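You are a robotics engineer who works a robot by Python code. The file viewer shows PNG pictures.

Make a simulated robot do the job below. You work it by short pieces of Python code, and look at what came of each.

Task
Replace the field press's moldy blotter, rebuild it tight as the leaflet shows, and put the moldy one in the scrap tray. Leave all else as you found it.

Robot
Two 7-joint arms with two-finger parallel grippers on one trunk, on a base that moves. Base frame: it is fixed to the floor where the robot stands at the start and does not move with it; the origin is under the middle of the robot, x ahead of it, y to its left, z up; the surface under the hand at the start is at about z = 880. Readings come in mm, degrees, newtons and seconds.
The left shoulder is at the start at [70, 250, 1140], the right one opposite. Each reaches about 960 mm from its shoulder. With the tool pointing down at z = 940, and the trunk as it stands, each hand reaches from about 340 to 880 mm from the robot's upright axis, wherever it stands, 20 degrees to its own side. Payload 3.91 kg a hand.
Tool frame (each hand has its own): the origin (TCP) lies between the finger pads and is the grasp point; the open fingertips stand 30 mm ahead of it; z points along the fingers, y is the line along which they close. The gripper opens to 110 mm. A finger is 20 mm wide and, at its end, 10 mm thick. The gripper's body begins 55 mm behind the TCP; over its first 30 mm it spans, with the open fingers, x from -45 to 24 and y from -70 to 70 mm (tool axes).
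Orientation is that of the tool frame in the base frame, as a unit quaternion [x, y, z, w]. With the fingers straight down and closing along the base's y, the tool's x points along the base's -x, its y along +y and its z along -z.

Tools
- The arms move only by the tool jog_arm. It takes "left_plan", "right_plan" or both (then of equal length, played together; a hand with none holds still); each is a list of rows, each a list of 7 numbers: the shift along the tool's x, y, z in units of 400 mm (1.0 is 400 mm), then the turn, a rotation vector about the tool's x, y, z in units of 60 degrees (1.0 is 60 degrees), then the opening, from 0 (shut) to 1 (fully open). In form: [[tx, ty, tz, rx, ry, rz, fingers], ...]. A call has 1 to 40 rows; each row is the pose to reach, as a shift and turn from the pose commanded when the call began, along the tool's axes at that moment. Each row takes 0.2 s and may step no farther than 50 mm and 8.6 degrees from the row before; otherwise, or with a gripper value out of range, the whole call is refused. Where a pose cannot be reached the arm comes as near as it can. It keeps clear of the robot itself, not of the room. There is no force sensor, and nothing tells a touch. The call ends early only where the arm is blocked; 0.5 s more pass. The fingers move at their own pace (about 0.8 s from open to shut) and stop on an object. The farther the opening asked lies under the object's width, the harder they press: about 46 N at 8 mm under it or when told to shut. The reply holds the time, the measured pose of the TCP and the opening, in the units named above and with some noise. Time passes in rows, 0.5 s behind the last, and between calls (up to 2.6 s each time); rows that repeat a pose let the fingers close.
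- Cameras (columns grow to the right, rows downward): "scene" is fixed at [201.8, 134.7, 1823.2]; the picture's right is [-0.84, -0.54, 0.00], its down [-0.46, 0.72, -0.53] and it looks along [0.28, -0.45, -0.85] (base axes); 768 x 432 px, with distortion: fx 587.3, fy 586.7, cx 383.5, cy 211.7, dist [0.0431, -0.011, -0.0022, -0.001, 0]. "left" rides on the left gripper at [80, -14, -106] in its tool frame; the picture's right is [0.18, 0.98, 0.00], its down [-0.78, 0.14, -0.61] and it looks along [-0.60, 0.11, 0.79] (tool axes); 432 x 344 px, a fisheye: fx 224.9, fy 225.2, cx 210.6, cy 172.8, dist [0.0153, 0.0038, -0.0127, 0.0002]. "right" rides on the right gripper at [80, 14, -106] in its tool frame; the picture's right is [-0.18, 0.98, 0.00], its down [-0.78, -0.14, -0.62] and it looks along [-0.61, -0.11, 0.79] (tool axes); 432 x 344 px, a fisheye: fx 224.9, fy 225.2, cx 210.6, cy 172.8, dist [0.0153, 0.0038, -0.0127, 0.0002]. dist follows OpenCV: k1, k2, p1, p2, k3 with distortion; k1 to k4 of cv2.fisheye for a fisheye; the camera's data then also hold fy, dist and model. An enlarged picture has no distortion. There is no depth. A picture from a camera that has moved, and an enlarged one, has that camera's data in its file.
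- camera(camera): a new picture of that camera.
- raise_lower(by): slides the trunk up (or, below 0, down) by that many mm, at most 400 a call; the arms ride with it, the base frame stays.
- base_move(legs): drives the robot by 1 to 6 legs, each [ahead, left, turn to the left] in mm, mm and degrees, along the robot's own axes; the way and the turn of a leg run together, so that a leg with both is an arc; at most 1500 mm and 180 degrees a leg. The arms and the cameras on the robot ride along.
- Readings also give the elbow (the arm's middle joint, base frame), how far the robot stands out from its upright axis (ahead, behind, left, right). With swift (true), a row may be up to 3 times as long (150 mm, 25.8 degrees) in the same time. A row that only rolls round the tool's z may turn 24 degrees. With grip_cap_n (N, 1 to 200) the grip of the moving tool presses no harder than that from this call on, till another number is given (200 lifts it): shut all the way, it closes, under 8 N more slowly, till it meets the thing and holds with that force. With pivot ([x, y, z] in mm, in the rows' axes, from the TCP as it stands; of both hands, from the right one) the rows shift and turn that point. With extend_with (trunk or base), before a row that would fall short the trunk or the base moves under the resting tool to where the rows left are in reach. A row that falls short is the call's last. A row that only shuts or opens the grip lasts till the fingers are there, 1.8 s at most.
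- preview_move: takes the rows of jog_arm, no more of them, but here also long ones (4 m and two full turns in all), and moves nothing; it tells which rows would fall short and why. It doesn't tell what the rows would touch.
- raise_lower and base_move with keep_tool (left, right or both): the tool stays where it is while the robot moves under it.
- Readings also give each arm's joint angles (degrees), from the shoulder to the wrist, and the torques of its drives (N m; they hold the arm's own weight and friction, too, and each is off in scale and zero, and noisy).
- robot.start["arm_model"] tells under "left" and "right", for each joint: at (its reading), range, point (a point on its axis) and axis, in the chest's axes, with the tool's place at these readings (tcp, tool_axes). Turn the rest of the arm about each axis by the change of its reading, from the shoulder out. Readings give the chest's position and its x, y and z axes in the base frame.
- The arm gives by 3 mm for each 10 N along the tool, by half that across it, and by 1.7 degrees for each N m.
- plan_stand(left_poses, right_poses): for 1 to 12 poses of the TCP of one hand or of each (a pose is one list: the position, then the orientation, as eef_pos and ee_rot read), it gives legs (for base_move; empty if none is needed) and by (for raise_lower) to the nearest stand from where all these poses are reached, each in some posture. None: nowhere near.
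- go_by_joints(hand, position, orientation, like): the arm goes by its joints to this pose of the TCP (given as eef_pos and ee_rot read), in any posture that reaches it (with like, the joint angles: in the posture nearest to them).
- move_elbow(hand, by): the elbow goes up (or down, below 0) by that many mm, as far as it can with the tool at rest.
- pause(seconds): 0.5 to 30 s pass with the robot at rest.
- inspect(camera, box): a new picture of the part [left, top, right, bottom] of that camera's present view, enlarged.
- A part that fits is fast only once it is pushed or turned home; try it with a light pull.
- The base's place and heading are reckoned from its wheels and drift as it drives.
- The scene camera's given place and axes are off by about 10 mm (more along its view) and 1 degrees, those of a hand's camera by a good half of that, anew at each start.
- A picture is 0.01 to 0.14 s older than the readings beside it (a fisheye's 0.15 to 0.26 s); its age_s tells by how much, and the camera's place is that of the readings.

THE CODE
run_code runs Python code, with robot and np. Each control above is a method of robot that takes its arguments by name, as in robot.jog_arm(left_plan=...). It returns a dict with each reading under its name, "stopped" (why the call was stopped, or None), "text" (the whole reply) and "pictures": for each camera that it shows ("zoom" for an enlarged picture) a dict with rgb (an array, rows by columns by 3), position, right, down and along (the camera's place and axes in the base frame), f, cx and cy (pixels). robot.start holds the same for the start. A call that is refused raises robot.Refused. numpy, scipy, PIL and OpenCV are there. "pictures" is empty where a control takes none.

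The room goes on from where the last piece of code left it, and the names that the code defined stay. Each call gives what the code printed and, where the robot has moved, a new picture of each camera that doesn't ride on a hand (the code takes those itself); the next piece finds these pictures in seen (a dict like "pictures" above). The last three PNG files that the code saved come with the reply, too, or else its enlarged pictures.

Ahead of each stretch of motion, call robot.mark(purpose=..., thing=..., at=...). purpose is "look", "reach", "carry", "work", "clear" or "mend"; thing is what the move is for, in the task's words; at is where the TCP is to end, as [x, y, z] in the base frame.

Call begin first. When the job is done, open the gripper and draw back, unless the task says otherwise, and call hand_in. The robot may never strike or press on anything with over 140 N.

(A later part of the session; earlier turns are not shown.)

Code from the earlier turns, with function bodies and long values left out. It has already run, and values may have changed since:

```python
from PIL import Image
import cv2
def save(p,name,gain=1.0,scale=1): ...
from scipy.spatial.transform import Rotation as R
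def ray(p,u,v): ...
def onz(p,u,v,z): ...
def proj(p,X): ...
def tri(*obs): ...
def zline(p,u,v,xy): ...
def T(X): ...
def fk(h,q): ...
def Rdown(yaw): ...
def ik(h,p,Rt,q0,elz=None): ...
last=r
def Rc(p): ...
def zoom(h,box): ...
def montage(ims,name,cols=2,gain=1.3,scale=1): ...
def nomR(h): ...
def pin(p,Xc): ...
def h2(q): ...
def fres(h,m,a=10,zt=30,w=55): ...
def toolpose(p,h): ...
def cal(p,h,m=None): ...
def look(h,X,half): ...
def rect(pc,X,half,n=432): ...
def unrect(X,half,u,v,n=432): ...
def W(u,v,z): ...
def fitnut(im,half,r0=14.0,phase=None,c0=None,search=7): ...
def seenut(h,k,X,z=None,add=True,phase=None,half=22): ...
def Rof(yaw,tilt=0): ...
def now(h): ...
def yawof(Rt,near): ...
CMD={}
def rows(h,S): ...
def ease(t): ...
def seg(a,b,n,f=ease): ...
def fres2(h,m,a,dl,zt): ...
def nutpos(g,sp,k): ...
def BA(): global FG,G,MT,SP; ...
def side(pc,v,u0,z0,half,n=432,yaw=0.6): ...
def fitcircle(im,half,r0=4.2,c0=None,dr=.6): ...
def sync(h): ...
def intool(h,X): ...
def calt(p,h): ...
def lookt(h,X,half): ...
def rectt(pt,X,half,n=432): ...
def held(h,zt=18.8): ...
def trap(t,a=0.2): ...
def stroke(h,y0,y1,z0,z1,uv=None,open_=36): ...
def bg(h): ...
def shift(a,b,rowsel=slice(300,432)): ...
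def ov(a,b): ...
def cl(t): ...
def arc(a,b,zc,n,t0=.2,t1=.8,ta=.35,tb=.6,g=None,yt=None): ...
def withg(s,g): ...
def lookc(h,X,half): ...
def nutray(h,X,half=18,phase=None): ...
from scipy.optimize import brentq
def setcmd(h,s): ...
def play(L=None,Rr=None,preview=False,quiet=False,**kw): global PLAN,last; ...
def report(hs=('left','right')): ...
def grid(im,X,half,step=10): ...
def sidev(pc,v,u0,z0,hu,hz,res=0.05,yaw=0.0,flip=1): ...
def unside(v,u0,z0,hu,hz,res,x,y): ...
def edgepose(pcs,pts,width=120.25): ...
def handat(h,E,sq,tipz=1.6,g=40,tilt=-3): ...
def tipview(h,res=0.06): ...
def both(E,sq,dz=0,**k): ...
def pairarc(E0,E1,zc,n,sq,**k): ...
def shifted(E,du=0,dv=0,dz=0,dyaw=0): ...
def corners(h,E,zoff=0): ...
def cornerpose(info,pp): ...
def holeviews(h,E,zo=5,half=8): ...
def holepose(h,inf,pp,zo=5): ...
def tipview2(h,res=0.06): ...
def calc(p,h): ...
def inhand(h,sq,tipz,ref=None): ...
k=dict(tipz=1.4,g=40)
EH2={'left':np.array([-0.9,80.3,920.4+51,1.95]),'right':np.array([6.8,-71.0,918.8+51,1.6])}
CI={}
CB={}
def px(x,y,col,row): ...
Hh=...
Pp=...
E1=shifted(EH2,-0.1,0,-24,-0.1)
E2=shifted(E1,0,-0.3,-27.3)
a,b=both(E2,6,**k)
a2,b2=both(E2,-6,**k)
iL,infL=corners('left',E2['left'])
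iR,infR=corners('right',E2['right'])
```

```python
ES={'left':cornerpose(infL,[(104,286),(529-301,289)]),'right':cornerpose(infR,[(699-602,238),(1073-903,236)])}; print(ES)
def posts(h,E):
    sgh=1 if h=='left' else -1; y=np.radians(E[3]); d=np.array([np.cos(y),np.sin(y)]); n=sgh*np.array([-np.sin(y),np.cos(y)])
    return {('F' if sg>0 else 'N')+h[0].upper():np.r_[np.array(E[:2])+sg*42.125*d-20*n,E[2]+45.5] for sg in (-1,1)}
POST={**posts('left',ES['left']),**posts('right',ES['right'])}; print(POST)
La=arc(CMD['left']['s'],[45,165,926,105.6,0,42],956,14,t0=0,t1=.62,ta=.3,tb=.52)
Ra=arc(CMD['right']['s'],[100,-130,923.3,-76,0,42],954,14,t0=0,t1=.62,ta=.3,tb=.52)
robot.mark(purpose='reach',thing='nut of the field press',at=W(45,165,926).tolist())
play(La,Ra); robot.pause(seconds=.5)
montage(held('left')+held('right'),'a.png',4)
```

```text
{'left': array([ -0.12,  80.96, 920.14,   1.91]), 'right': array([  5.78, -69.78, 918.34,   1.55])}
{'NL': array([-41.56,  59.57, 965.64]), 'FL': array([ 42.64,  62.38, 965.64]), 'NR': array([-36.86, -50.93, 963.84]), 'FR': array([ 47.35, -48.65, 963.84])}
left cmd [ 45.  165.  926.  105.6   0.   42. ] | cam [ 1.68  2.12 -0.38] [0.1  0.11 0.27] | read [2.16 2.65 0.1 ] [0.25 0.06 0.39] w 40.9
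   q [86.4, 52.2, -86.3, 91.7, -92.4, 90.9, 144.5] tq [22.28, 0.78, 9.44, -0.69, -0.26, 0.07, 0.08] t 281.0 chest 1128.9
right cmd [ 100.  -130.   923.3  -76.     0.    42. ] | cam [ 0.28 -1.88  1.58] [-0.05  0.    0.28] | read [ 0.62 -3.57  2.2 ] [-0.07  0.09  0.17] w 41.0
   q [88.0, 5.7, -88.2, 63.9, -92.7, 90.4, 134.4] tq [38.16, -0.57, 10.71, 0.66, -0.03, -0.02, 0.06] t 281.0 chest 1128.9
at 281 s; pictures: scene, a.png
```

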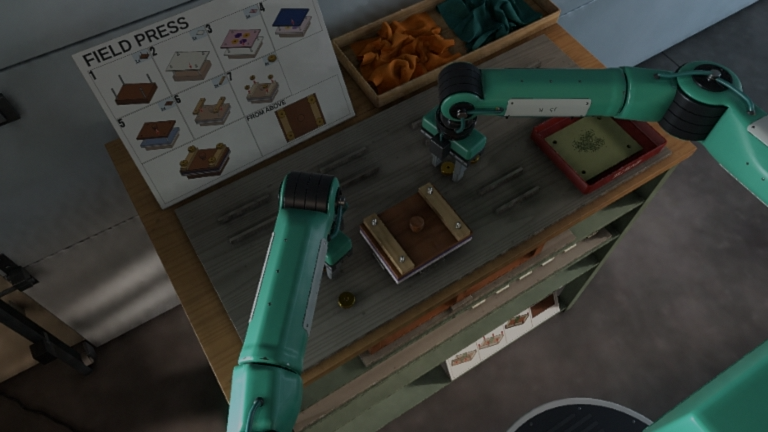

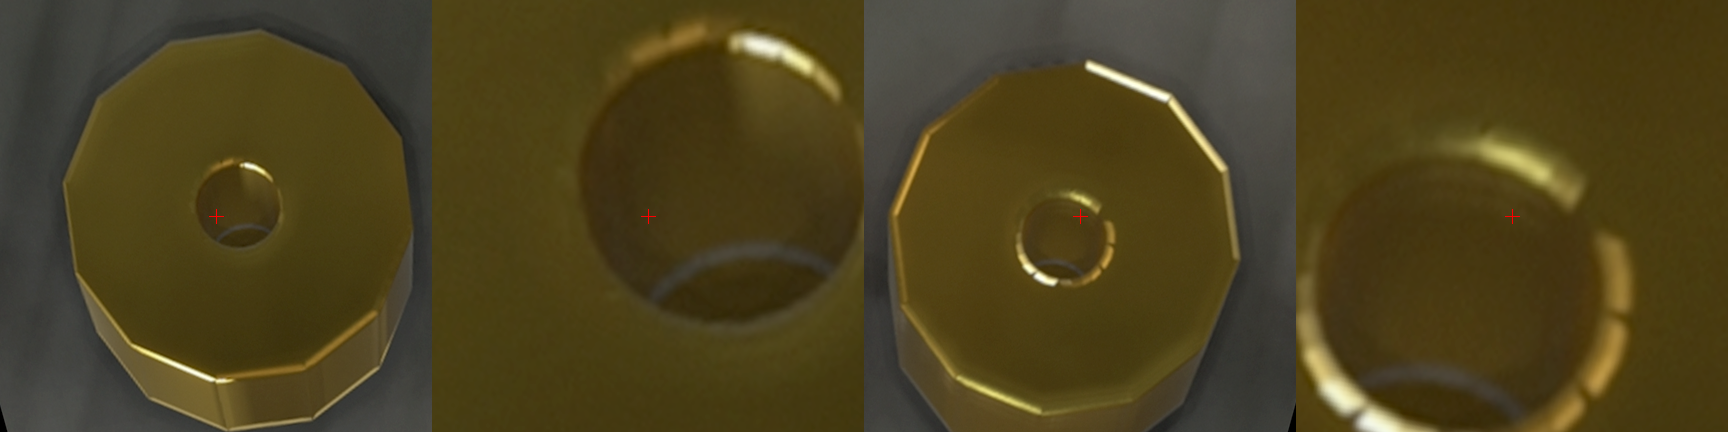

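```python
def toolshift(h,x,y):
    s=CMD[h]['s'].copy(); p=np.radians(s[3]); s[:2]+=x*np.array([np.cos(p),np.sin(p)])+y*np.array([np.sin(p),-np.cos(p)]); return s
a=toolshift('left',-0.6,-1.8); b=toolshift('right',1.7,1.2); a[5]=b[5]=36
ac,bc=withg(a,0),withg(b,0)
robot.mark(purpose='carry',thing='nut of the field press',at=W(42.6,62.4,990).tolist())
La=[a,ac]+arc(ac,[42.6,62.4,1024,105.6,0,0],1024,15,t0=.35,t1=1,ta=.62,tb=.9)
Ra=[b,bc]+arc(bc,[85,-160,1022,-20,0,0],1022,15,t0=.3,t1=1,ta=.8,tb=.9)
play(La,Ra); robot.pause(seconds=.5)
def postview(h,P,half=8):
    X=W(*P); pc=lookc(h,X,half*1.6); im=rect(pc,X,half)
    for q in np.linspace(0,2*np.pi,16,endpoint=False): cv2.circle(im,(int(216+2*216/half*np.cos(q)),int(216+2*216/half*np.sin(q))),1,(255,0,0),-1)
    return im,(pc,X,half)
p1,i1=postview('left',POST['FL']); p2,i2=postview('left',POST['NL'])
montage([held('left')[1],held('right')[1],p1,p2],'a.png',4)
```

```text
left cmd [  42.6   62.4 1024.   105.6    0.     0. ] | cam [ 1.88  1.66 -1.72] [ 0.11 -0.    0.35] | read [0.7  0.44 0.  ] [0.25 0.06 0.39] w 24.9
   q [95.0, 41.7, -83.6, 92.2, -86.0, 99.6, 156.1] tq [24.31, -0.42, 9.61, -1.75, -0.35, 0.1, 0.19] t 285.4 chest 1124.5
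right cmd [  85. -160. 1022.  -20.    0.    0.] | cam [-1.67 -1.53  1.94] [-0.19 -0.06  0.22] | read [ 0.14 -2.6   3.  ] [-0.15 -0.06  0.07] w 24.8
   q [95.3, 10.3, -83.9, 69.8, -87.8, 98.4, 80.2] tq [38.53, -0.49, 11.69, -0.22, 0.0, 0.07, 0.06] t 285.4 chest 1124.5
at 286 s; pictures: scene, a.png
```

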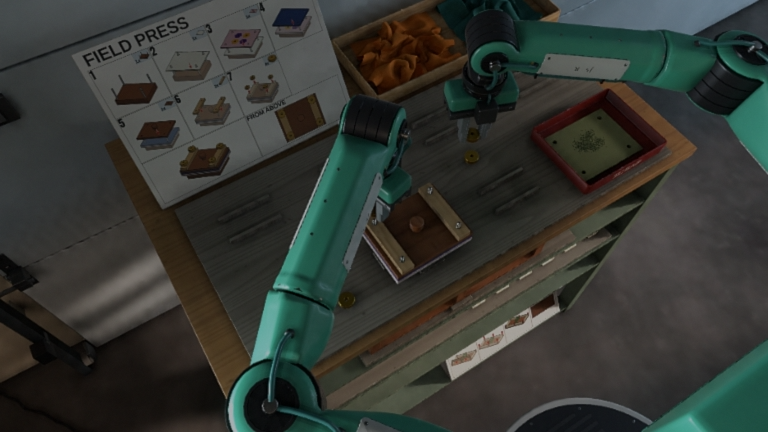

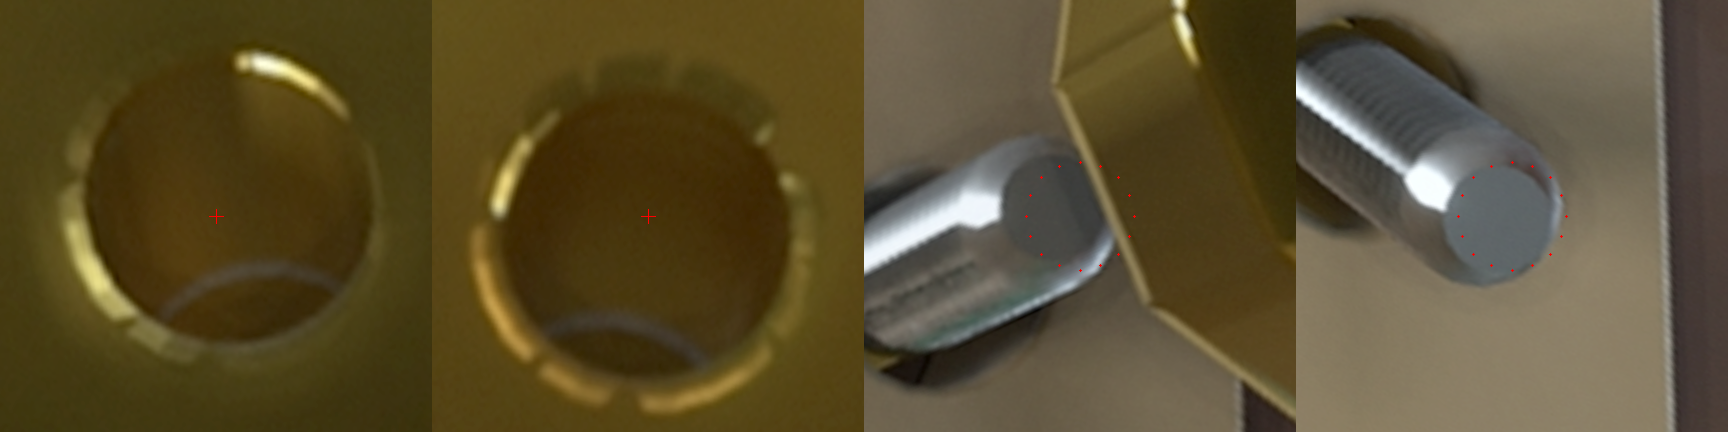

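```python
def postsolve(i1,p1,i2,p2,dist=84.25):
    o=i1[0]['position']; A=unrect(i1[1],i1[2],*p1); B=unrect(i2[1],i2[2],*p2); P=lambda X,z:o+(X-o)*(z-o[2])/(X[2]-o[2])
    z=brentq(lambda z:np.linalg.norm(P(A,z)-P(B,z))-dist,930,1000); return T(P(A,z)),T(P(B,z))
A,B=postsolve(i1,(192,209),i2,(203,220)); print(A,B)
def over(h,P,x,y,z):
    s=CMD[h]['s'].copy(); p=np.radians(s[3]); s[:2]=P[:2]-x*np.array([np.cos(p),np.sin(p)])-y*np.array([np.sin(p),-np.cos(p)]); s[2]=z; return s
s0=CMD['left']['s'].copy(); e=over('left',A,-0.3,-0.32,995)
S=seg(s0,e,9)
for i,s in enumerate(S): s[:2]=s0[:2]+(e[:2]-s0[:2])*cl((i+1)/3)
play(S); robot.pause(seconds=.5)
montage(held('left')+[bg('left')],'a.png',3)
```

```text
[ 42.72  63.58 966.46] [-41.47  60.38 966.46]
left cmd [ 42.95  63.95 995.   105.6    0.     0.  ] | cam [ 1.22  1.32 -0.57] [0.04 0.19 0.24] | read [-0.16  2.4   0.9 ] [0.34 0.14 0.39] w 24.9
   q [92.7, 42.2, -84.5, 92.9, -87.8, 97.3, 156.0] tq [24.98, -0.99, 9.26, -0.79, -0.32, -0.29, 0.19] t 288.0 chest 1124.5
at 289 s; pictures: scene, a.png
```

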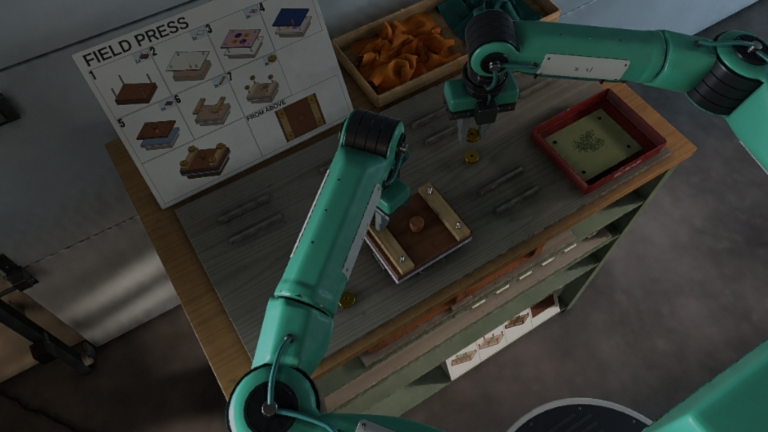

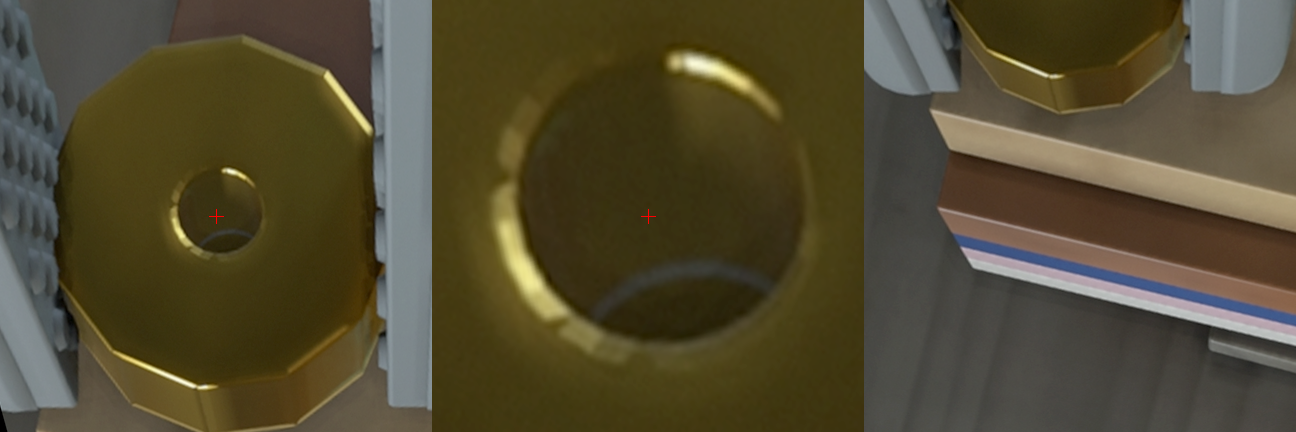

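```python
s0=CMD['left']['s'].copy(); d=s0.copy(); d[2]=988.4
robot.mark(purpose='work',thing='nut of the field press (screw on)',at=W(*d[:3]).tolist())
play(seg(s0,d,3)); robot.pause(seconds=.5); t0=held('left')
e=d.copy(); e[3]=-209.4; e[2]=987.8; e[:2]=[42.8,63.5]
play(seg(d,e,17,trap)); robot.pause(seconds=.5); t1=held('left')
montage(t0+t1,'a.png',4)
```

```text
left cmd [ 42.95  63.95 988.4  105.6    0.     0.  ] | cam [1.87 2.39 1.78] [0.08 0.08 0.22] | read [1.18 2.13 3.  ] [0.25 0.06 0.39] w 24.9
   q [92.3, 42.4, -84.6, 92.9, -88.1, 96.9, 155.8] tq [21.06, -0.25, 7.16, -0.45, -0.28, -0.04, 0.11] t 289.4 chest 1125.4
left cmd [  42.8   63.5  987.8 -209.4    0.     0. ] | cam [ 0.94 -0.03  1.89] [0.14 0.2  0.06] | read [0.92 2.73 3.7 ] [0.16 0.31 0.06] w 24.9
   q [90.8, 42.2, -82.3, 93.0, -89.0, 98.3, -158.9] tq [21.08, 0.25, 7.26, -1.5, -0.23, -0.35, 0.11] t 293.7 chest 1123.3
at 294 s; pictures: scene, a.png
```

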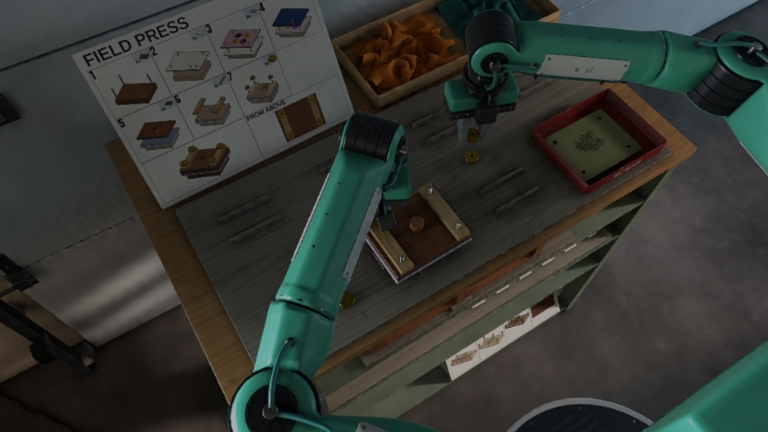

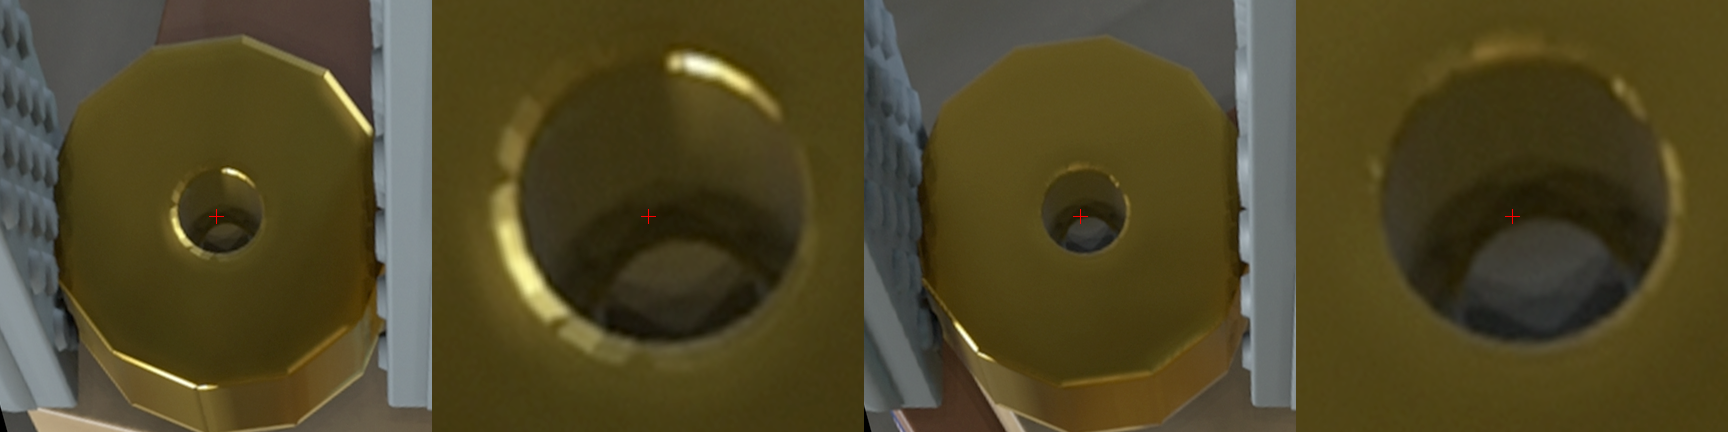

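```python
z=989.4
for i in range(3):
    play(stroke('left',105.6,-209.4,z,z-0.9,uv=[42.8,63.3]),quiet=True); z-=.875
    print(last['left_gripper_width'],last['left_joint angles'],last['left_joint torques'],last['time_s'])
robot.pause(seconds=.5); report(['left']); t2=held('left')
montage(t1+t2,'a.png',4)
```

```text
24.9 [89.9, 42.4, -81.7, 93.4, -89.9, 98.0, -158.7] [23.51, 1.4, 8.77, -0.8, -0.06, 0.37, 0.15] 302.6
24.9 [91.0, 42.3, -82.7, 93.1, -89.0, 97.8, -158.8] [23.23, 1.61, 9.18, -1.2, -0.19, 0.47, 0.07] 311.0
24.9 [90.7, 42.3, -82.8, 93.3, -89.4, 97.3, -158.7] [23.81, 1.23, 9.38, -0.71, -0.14, 0.31, 0.13] 319.4
left cmd [  42.8    63.3   986.75 -209.4     0.      0.  ] | cam [ 1.71  0.27 -0.93] [ 0.06 -0.24  0.03] | read [1.5  1.44 1.05] [ 0.1  -0.31  0.16] w 24.9
   q [90.7, 42.3, -82.8, 93.3, -89.4, 97.3, -158.7] tq [23.81, 1.23, 9.38, -0.71, -0.14, 0.31, 0.13] t 319.4 chest 1125.4
at 320 s; pictures: scene, a.png
```

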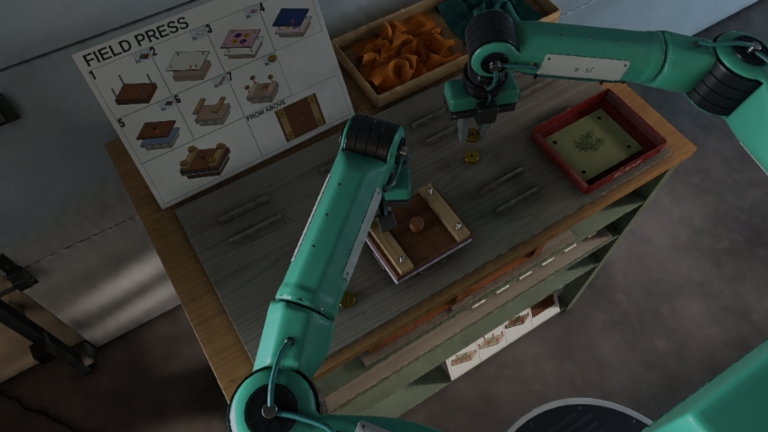

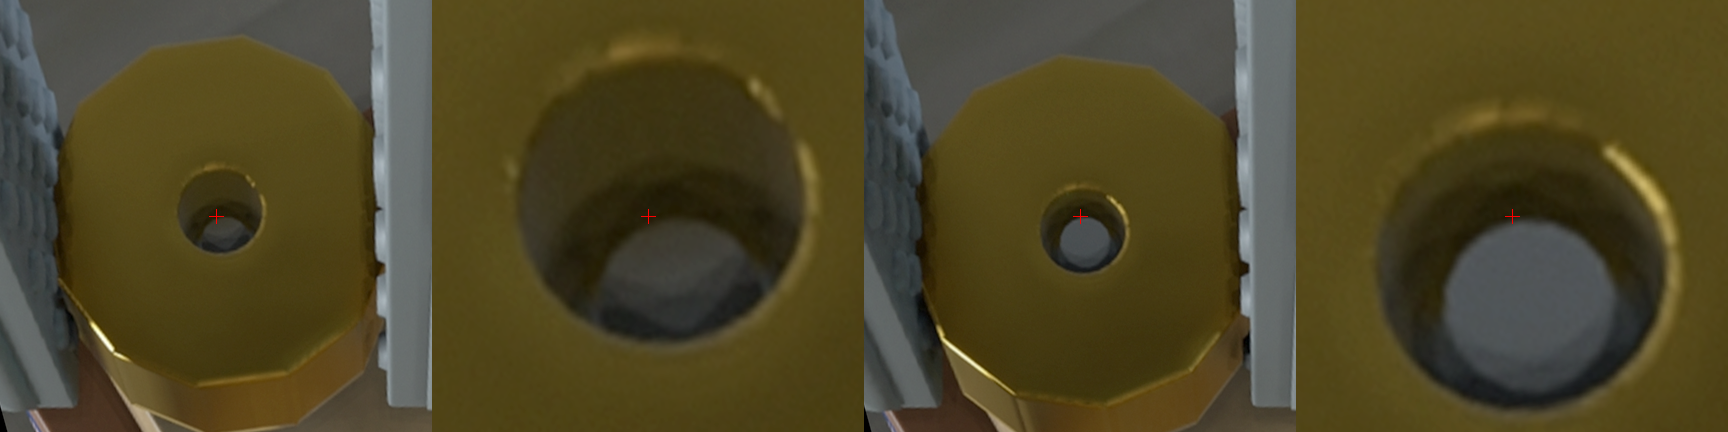

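```python
def lag(h):
    Rq=R.from_quat(last[h+'_ee_rot']).as_matrix(); return np.degrees(R.from_matrix(CMD[h]['R'].T@Rq).as_rotvec())[2]
play(stroke('left',60.6,-79.4,986.2,985.6),quiet=True)
print(CMD['left']['s'][3],last['left_joint torques'][6],round(lag('left'),2),last['left_gripper_width'])
for i in range(12):
    if abs(last['left_joint torques'][6]-0.11)>0.22: break
    e=CMD['left']['s'].copy(); e[3]-=8; play([e],quiet=True)
    print(e[3],last['left_joint torques'][6],round(lag('left'),2),last['left_gripper_width'])
robot.pause(seconds=.5); report(['left']); t3=held('left')
montage(t2+t3,'a.png',4)
```

```text
-79.4 0.09 0.19 24.9
-87.4 0.04 0.07 24.9
-95.4 0.15 0.15 24.9
-103.4 0.03 0.31 24.9
-111.4 0.02 0.11 24.9
-119.4 -0.02 0.01 24.9
-127.4 -0.05 -0.12 24.9
-135.4 -0.15 -0.25 24.9
left cmd [  42.8   63.3  985.6 -135.4    0.     0. ] | cam [ 2.25 -0.35 -1.26] [ 0.18 -0.06 -0.19] | read [ 1.54  2.55 -0.1 ] [ 0.11  0.02 -0.25] w 24.9
   q [90.6, 42.4, -82.9, 93.4, -89.4, 97.2, -84.3] tq [23.62, 0.0, 8.86, 0.13, 0.28, 0.38, -0.15] t 330.0 chest 1125.5
at 330 s; pictures: scene, a.png
```

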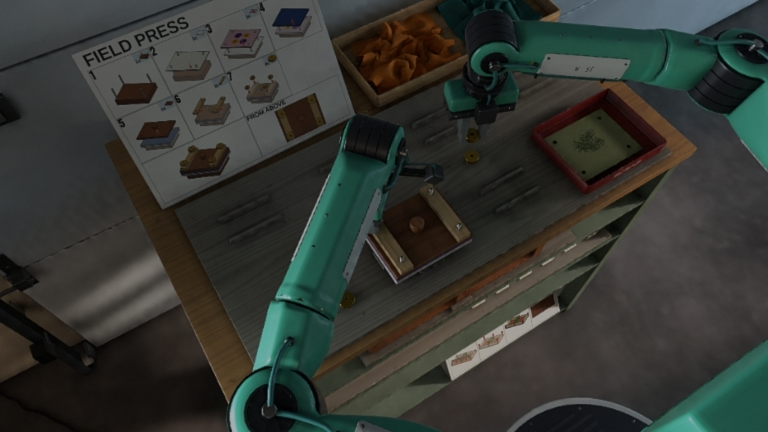

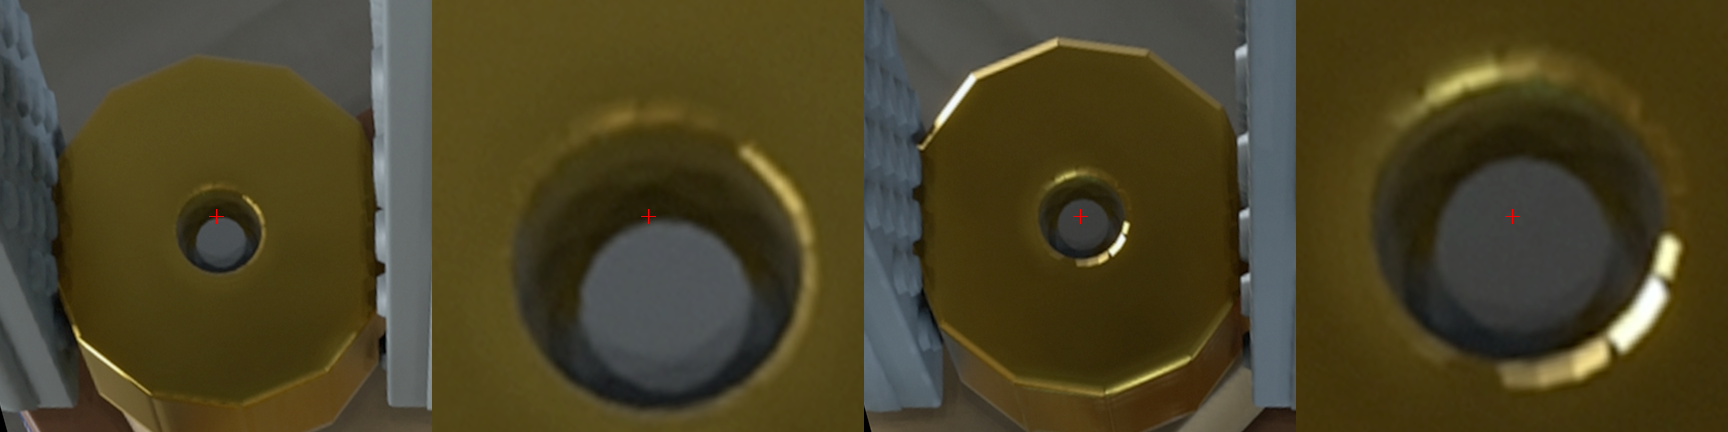

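```python
for i in range(8):
    if abs(last['left_joint torques'][6]-0.11)>0.65: break
    e=CMD['left']['s'].copy(); e[3]-=7; play([e],quiet=True)
    print(e[3],last['left_joint torques'][6],round(lag('left'),2),last['left_gripper_width'])
robot.pause(seconds=.5); report(['left']); t4=held('left')
montage(t3+t4,'a.png',4)
```

```text
-142.4 -0.19 -0.2 24.9
-149.4 -0.29 -0.4 24.7
-156.4 -0.39 -0.76 24.7
-163.4 -0.49 -0.88 25.3
-170.4 -0.62 -1.21 25.4
left cmd [  42.8   63.3  985.6 -170.4    0.     0. ] | cam [ 3.32  0.03 -0.71] [ 0.25 -0.04 -1.09] | read [2.71 1.44 0.4 ] [ 0.11 -0.02 -1.21] w 25.4
   q [90.1, 42.3, -82.3, 93.2, -89.6, 97.4, -118.5] tq [23.27, 1.67, 8.64, -0.08, -0.26, 0.77, -0.62] t 333.0 chest 1125.5
at 333 s; pictures: scene, a.png
```

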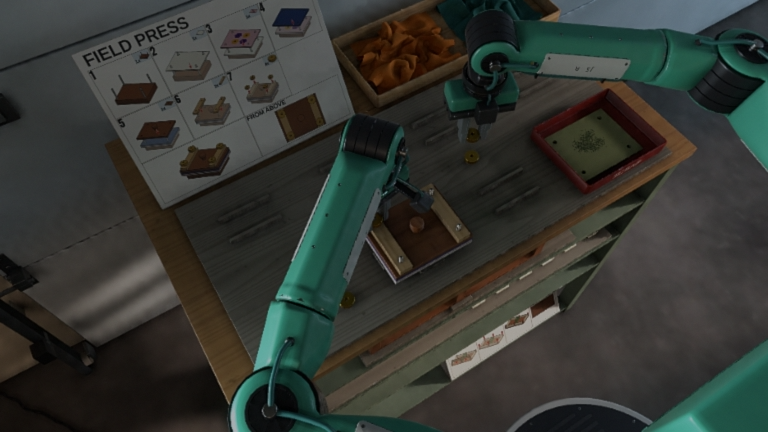

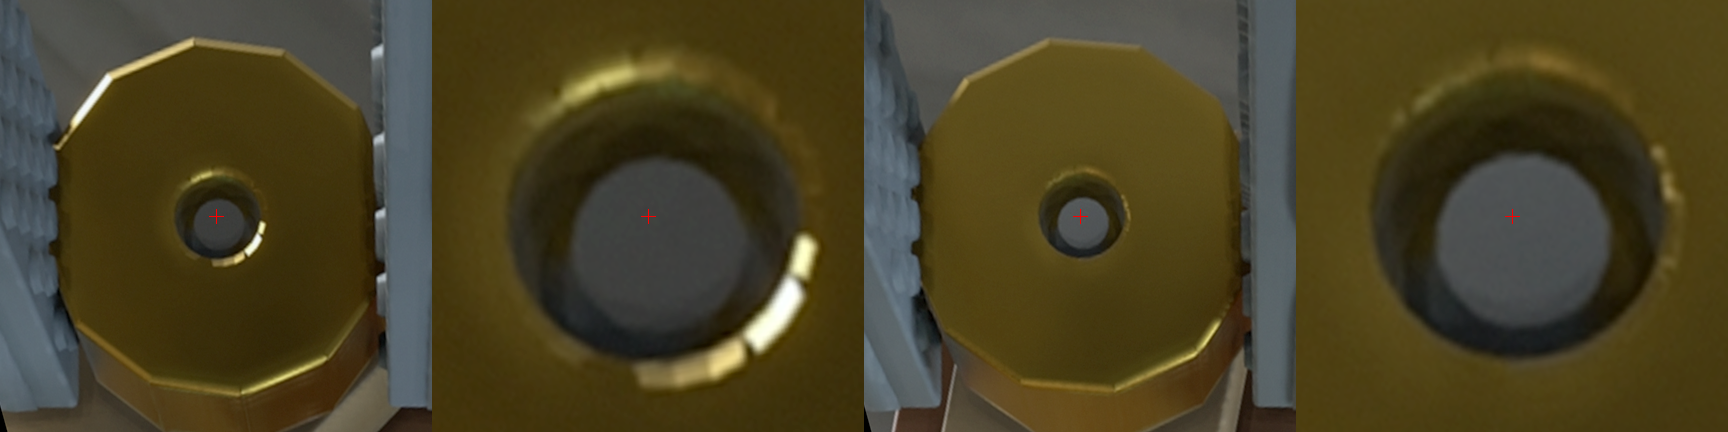

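```python
robot.mark(purpose='clear',thing='nut of the field press',at=W(*CMD['left']['s'][:3]).tolist())
play([withg(CMD['left']['s'],42)]); robot.pause(seconds=.5); t5=held('left')
p1,i1=postview('left',POST['NL']); p2,i2=postview('left',POST['NR']+np.array([-2,-5.7,1.8]))
montage([t4[0],t5[0],p1,p2],'a.png',4)
a=nutray('left',W(43,63,967)); print(T(a[2]),a[3],a[4])
```

```text
left cmd [  42.8   63.3  985.6 -170.4    0.    42. ] | cam [ 1.26  2.24 -1.31] [ 0.21  0.04 -0.07] | read [0.26 3.18 0.1 ] [ 0.11 -0.02 -0.15] w 41.9
   q [90.1, 42.5, -82.3, 93.3, -89.6, 97.4, -119.6] tq [24.23, 0.24, 9.69, -1.34, -0.24, 0.07, 0.08] t 334.0 chest 1125.7
Traceback (most recent call last):
  File "code82", line 4, in <module>
    p1,i1=postview('left',POST['NL']); p2,i2=postview('left',POST['NR']+np.array([-2,-5.7,1.8]))
                                             ~~~~~~~~^^^^^^^^^^^^^^^^^^^^^^^^^^^^^^^^^^^^^^^^^^^
  File "code76", line 11, in postview
    X=W(*P); pc=lookc(h,X,half*1.6); im=rect(pc,X,half)
                                        ~~~~^^^^^^^^^^^
  File "code14", line 19, in rect
    uv=proj(pc,G.reshape(-1,3)).reshape(n,n,2).astype(np.float32)
       ~~~~^^^^^^^^^^^^^^^^^^^^
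  File "code4", line 17, in proj
    X=np.atleast_2d(np.array(X,float))-np.array(p['position'])
                                                ~^^^^^^^^^^^^
TypeError: 'NoneType' object is not subscriptable
at 335 s; pictures: scene, 919_zoom.png, 921_zoom.png, 923_zoom.png
```

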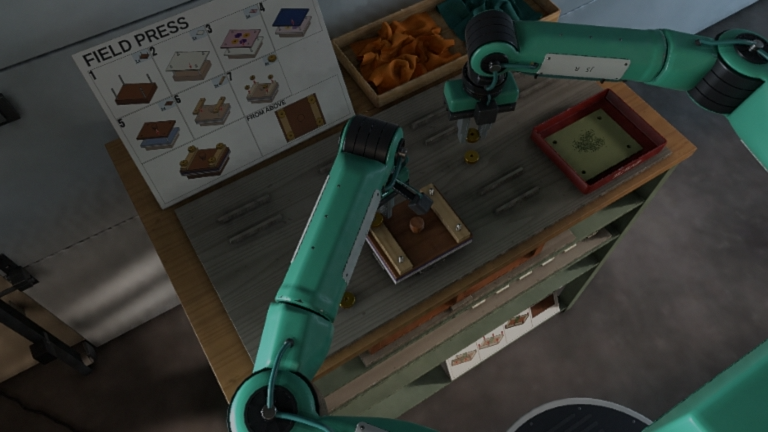

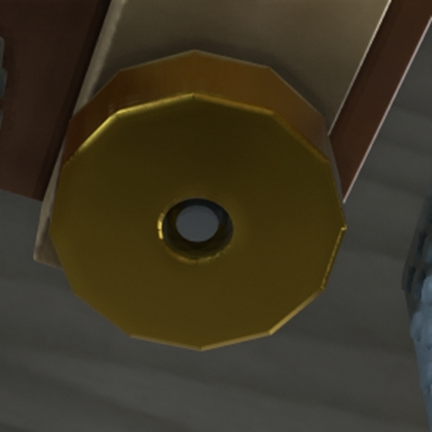

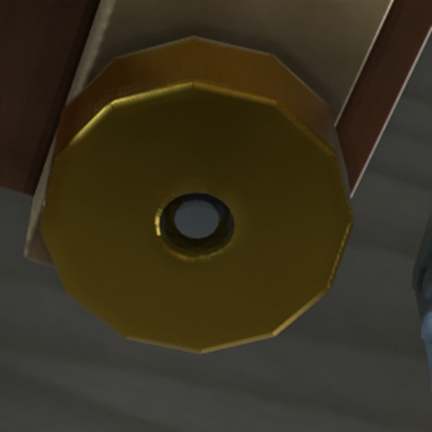

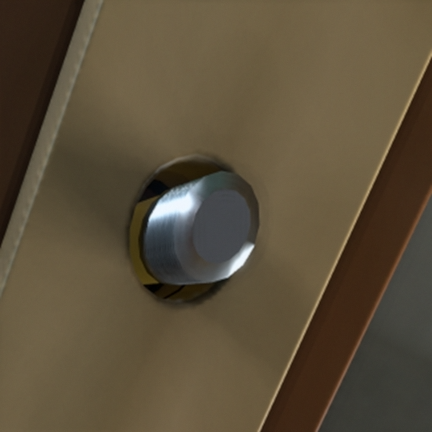

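```python
p1,i1=postview('left',POST['NL'])
a=nutray('left',W(43,63,967)); print(T(a[2]),a[3],a[4])
montage([t4[0],t5[0],p1,a[5]],'a.png',4)
```

```text
[ 43.96  61.56 967.  ] 13.997668277375896 20.811763352460595
at 335 s; pictures: a.png
```

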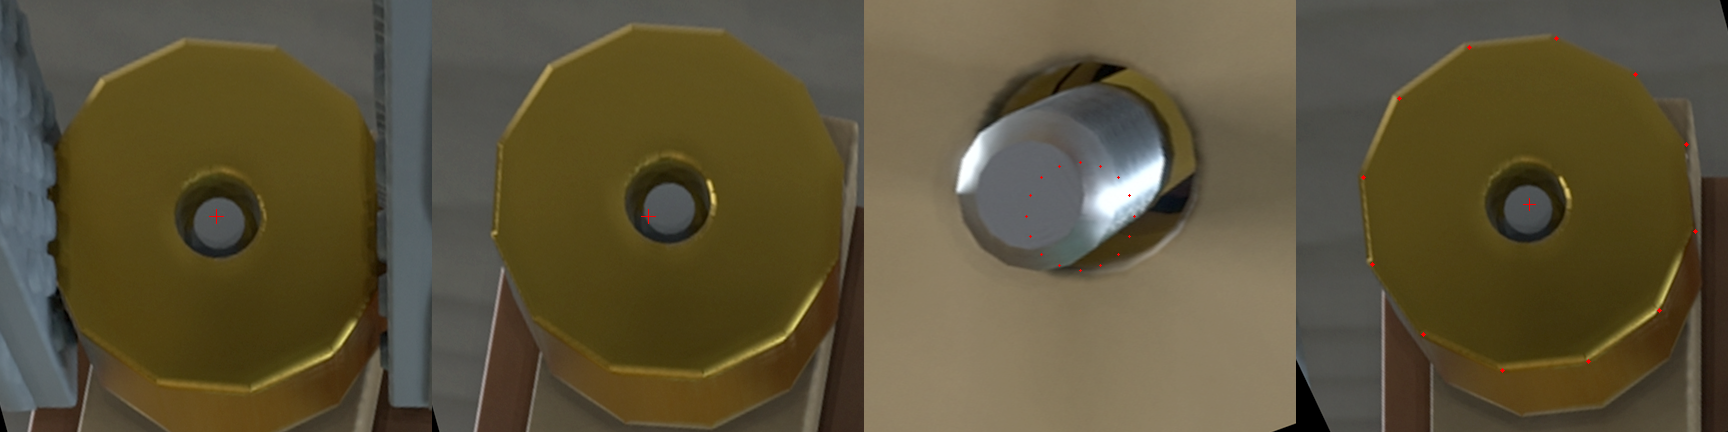

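```python
SPH=[((82,0,-108),32),((-10,45,-72),42),((-10,-45,-72),42),((-30,0,-110),40),((0,0,-150),50),((0,0,0),38)]
def clearance(La,Ra):
    n=max(len(La),len(Ra)); out=[]
    for i in range(n):
        a=La[min(i,len(La)-1)]; b=Ra[min(i,len(Ra)-1)]
        out.append(min(np.linalg.norm(W(*a[:3])+Rof(a[3],a[4])@p-W(*b[:3])-Rof(b[3],b[4])@q)-r1-r2 for p,r1 in SPH for q,r2 in SPH))
    return round(min(out),1)
POST.update(NR=np.array([-38.6,-49.4,963.8]),FR=np.array([45.6,-49.6,963.8]),FL=np.array([43.8,61.8,966.2]),NL=np.array([-40.6,61.4,966.2]))
La=arc(CMD['left']['s'],[-35,165,926.2,100,0,42],1012,24,t0=.12,t1=.55,ta=.18,tb=.66,yt=(.2,.85))
Ra=arc(CMD['right']['s'],[-38.6,-49.4,1024,232,0,0],1024,24,t0=.42,t1=1,yt=(0.0,.85))
print(clearance(La,Ra))
assert clearance(La,Ra)>25
robot.mark(purpose='carry',thing='nut of the field press',at=W(-38.6,-49.4,988).tolist())
play(La,Ra,swift=True); robot.pause(seconds=.5)
p1,i1=postview('right',POST['NR']); p2,i2=postview('right',POST['FR'])
montage([held('left')[1],held('right')[1],p1,p2],'a.png',4)
save(robot.camera(camera='right')['pictures']['right'],'b.png',1.3,1.5)
```

```text
53.3
left cmd [-35.  165.  926.2 100.    0.   42. ] | cam [ 0.06  2.1  -0.49] [ 0.05 -0.16  0.07] | read [1.41 1.83 0.9 ] [ 0.07 -0.09  0.25] w 41.9
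   q [88.1, 61.0, -88.7, 107.9, -91.0, 89.8, 146.5] tq [18.54, 0.43, 9.19, -0.59, -0.41, 0.03, 0.19] t 339.8 chest 1126.4
right cmd [ -38.6  -49.4 1024.   232.     0.     0. ] | cam [-1.12 -0.55  1.9 ] [0.1  0.02 0.18] | read [-0.2 -2.9  3.5] [0.08 0.14 0.01] w 0.0
   q [94.3, 1.9, -81.5, 82.8, -87.1, 99.0, -150.4] tq [33.29, 0.44, 12.26, 0.03, 0.06, 0.02, -0.03] t 339.8 chest 1126.4
at 340 s; pictures: scene, a.png, b.png
```

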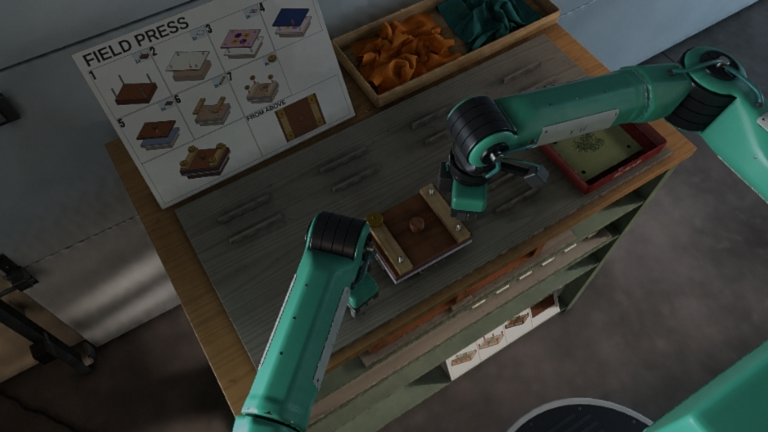

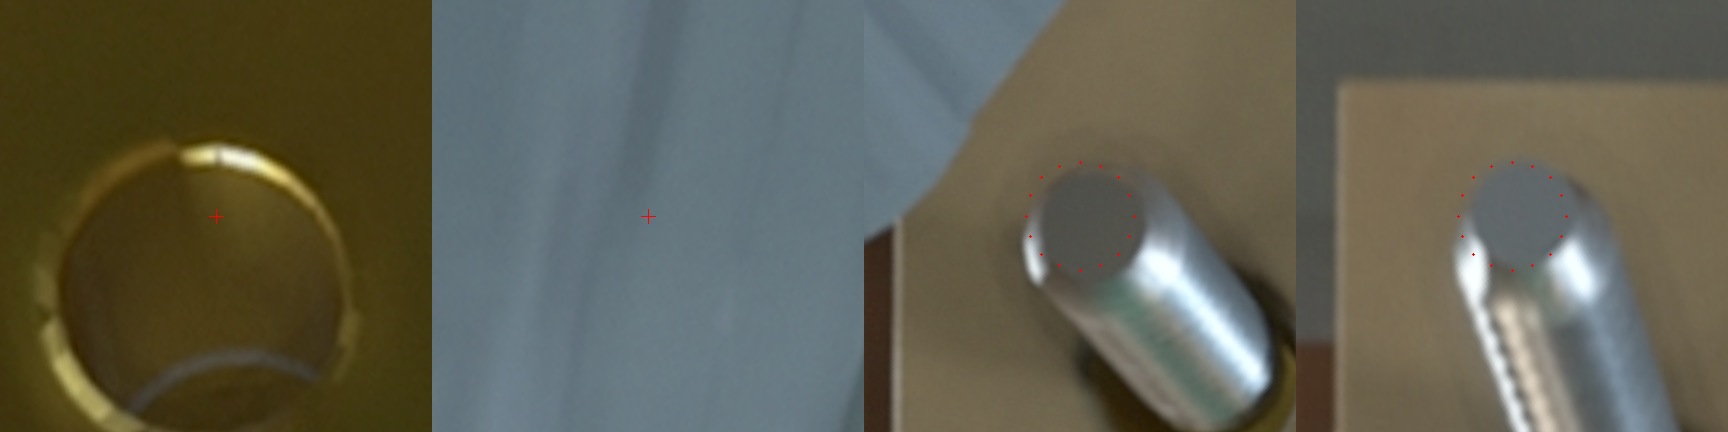

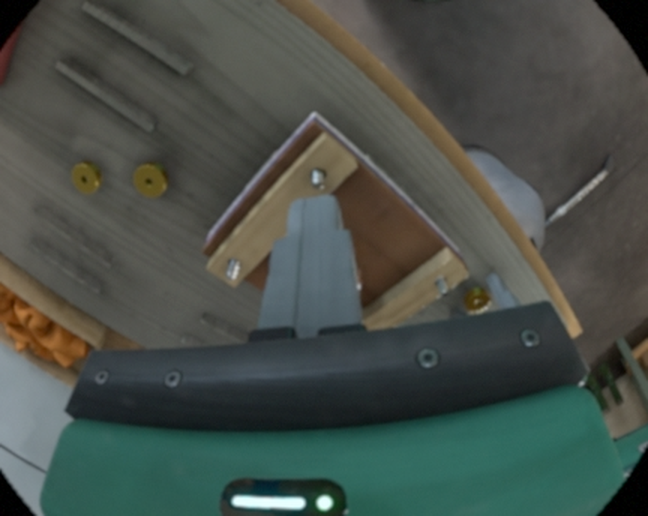

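```python
print(last['text'])
print([round(s[5],6) for s in Ra])
pc=calc(robot.camera(camera='right')['pictures']['right'],'right')
N1=onz(pc,87/1.5,177/1.5,904.5); N2=onz(pc,150/1.5,180/1.5,904.5); print(T(N1),T(N2))
z1=lookc('right',N1,24); z2=lookc('right',N2,24)
montage([z1,z2,rect(z1,N1,22),rect(z2,N2,22)],'a.png',4,1.4)
save(robot.inspect(camera='scene',box=[400,120,520,210])['pictures']['zoom'],'c.png',1.6)
```

```text
time_s: 339.8
left_eef_pos: [456.6, -129.4, 927.1]
left_ee_rot: [0.793, 0.609, -0.001, 0.0]
left_gripper_width: 41.9
left_joint angles: [88.1, 61.0, -88.7, 107.9, -91.0, 89.8, 146.5]
left_joint torques: [18.54, 0.43, 9.19, -0.59, -0.41, 0.03, 0.19]
left_elbow: [313.4, 217.1, 1123.0]
right_eef_pos: [360.3, -326.3, 1027.5]
right_ee_rot: [-0.236, 0.972, -0.001, -0.001]
right_gripper_width: 0.0
right_joint angles: [94.3, 1.9, -81.5, 82.8, -87.1, 99.0, -150.4]
right_joint torques: [33.29, 0.44, 12.26, 0.03, 0.06, 0.02, -0.03]
right_elbow: [139.0, -618.3, 1156.6]
left joints allow a turn about the tool's z of: [310.0, -20.0]
right joints allow a turn about the tool's z of: [320.0, -20.0]
trunk travel left (down, up): [-560.0, 380.0]
robot x, y, heading: [-184.3, -204.5, -24.5]
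stands out: [612.0, 290.0, 666.0, 313.0]
chest position: [-181.1, -203.7, 1126.4]
chest axes: [[0.9095, -0.4157, -0.004], [0.4157, 0.9095, -0.0017], [0.0044, -0.0001, 1.0]]
[np.float64(0.0), np.float64(0.0), np.float64(0.0), np.float64(0.0), np.float64(0.0), np.float64(0.0), np.float64(0.0), np.float64(0.0), np.float64(0.0), np.float64(0.0), np.float64(0.0), np.float64(0.0), np.float64(0.0), np.float64(0.0), np.float64(0.0), np.float64(0.0), np.float64(0.0), np.float64(0.0), np.float64(0.0), np.float64(0.0), np.float64(0.0), np.float64(0.0), np.float64(0.0), np.float64(0.0)]
[  93.33 -183.56  904.5 ] [  59.54 -133.23  904.5 ]
at 340 s; pictures: a.png, c.png
```

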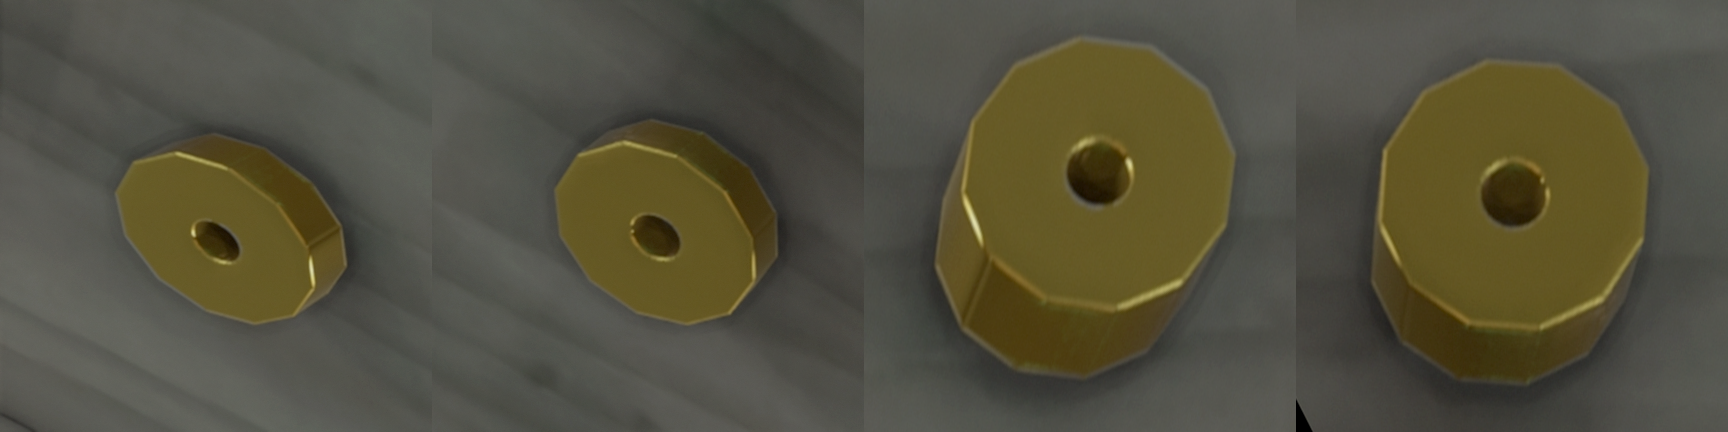

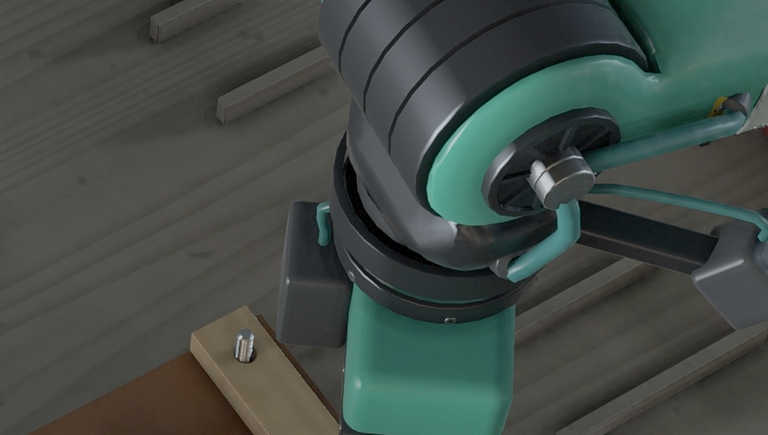

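```python
import os,glob
fs=sorted(glob.glob('*scene*.png'),key=os.path.getmtime); print(len(fs),fs[-14:])
a=nutray('right',W(61.5,-133.4,904.5)); print(T(a[2]),a[3],a[4])
b=nutray('right',W(97.8,-185.5,904.5)); print(T(b[2]),b[3],b[4])
ims=[np.array(Image.open(f).convert('RGB').crop((445,100,500,170)).resize((275,350),Image.BICUBIC)) for f in fs[-8:-1]]
if ims: montage(ims,'a.png',7,1.6)
```

```text
0 []
[  61.67 -133.37  904.5 ] 14.129363587527386 11.035367235686564
[  97.26 -185.62  904.5 ] 13.8477736299082 6.787490136356141
at 340 s; pictures: 956_zoom.png, 958_zoom.png
```

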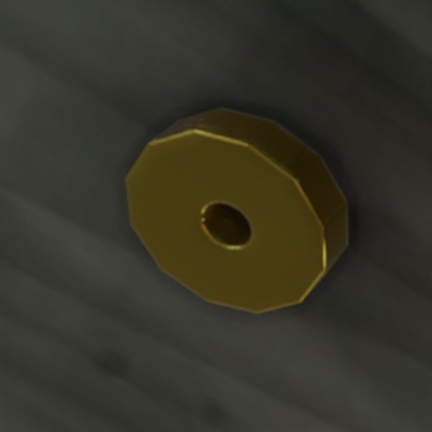

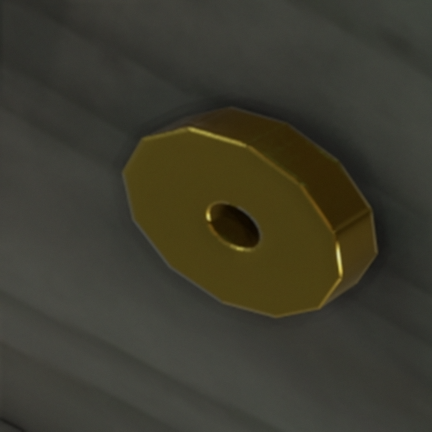

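```python
robot.mark(purpose='mend',thing='fallen nut of the field press',at=W(62.3,-133.2,923.3).tolist())
Ra=arc(CMD['right']['s'],[62.3,-133.2,923.3,214,0,42],1024,16,t0=0,t1=.58,tb=.32)
play(None,Ra); robot.pause(seconds=.5)
montage(held('right')+[lookt('right',[0,0,28],35)['rgb']],'a.png',3)
```

```text
right cmd [  62.3 -133.2  923.3  214.     0.    42. ] | cam [-2.43 -0.51  1.19] [ 0.24 -0.24 -0.11] | read [-0.03 -1.94  2.8 ] [ 0.14 -0.33 -0.22] w 42.1
   q [87.1, 9.3, -86.7, 74.4, -93.9, 91.7, -149.1] tq [36.93, -0.11, 12.06, 1.21, 0.0, -0.02, 0.02] t 343.7 chest 1126.4
at 344 s; pictures: scene, a.png
```

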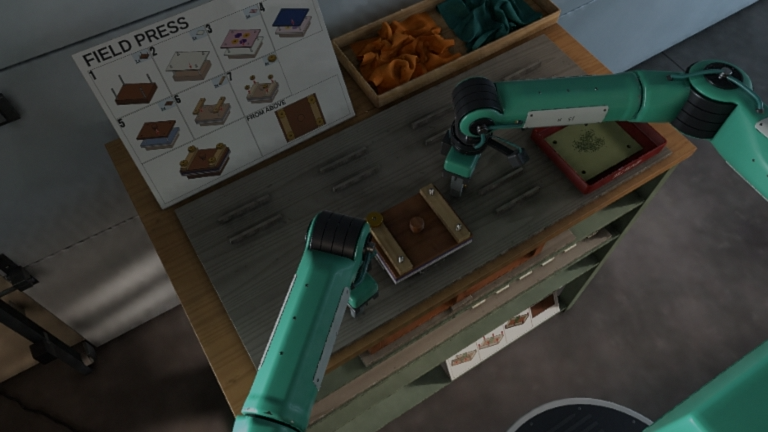

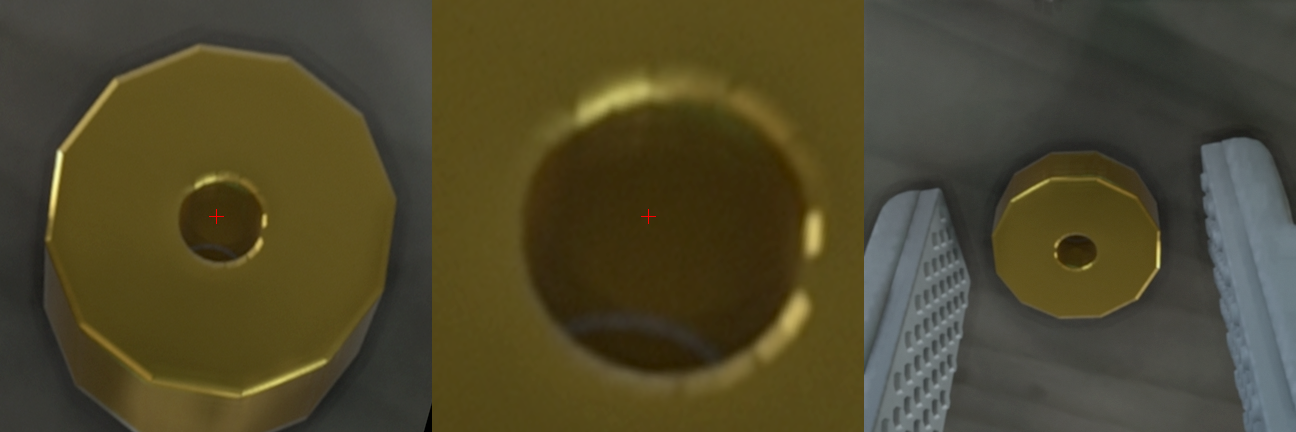

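```python
bc=withg(CMD['right']['s'],0)
robot.mark(purpose='carry',thing='nut of the field press',at=W(-38.6,-49.4,988).tolist())
play(None,[bc]+arc(bc,[-38.6,-49.4,1023,232,0,0],1023,16,t0=.3,t1=1,ta=.6,tb=.9)); robot.pause(seconds=.5)
p1,i1=postview('right',POST['NR']); p2,i2=postview('right',POST['FR'])
montage(held('right')+[p1,p2],'a.png',4)
```

```text
right cmd [ -38.6  -49.4 1023.   232.     0.     0. ] | cam [-1.03 -1.29  0.55] [ 0.1  -0.02  0.44] | read [-0.13 -2.09  2.4 ] [ 0.03 -0.11  0.23] w 24.9
   q [94.3, 2.0, -81.8, 83.0, -87.0, 98.7, -150.1] tq [33.79, 0.11, 12.14, -0.05, 0.02, 0.0, 0.06] t 348.2 chest 1126.4
at 349 s; pictures: scene, a.png
```

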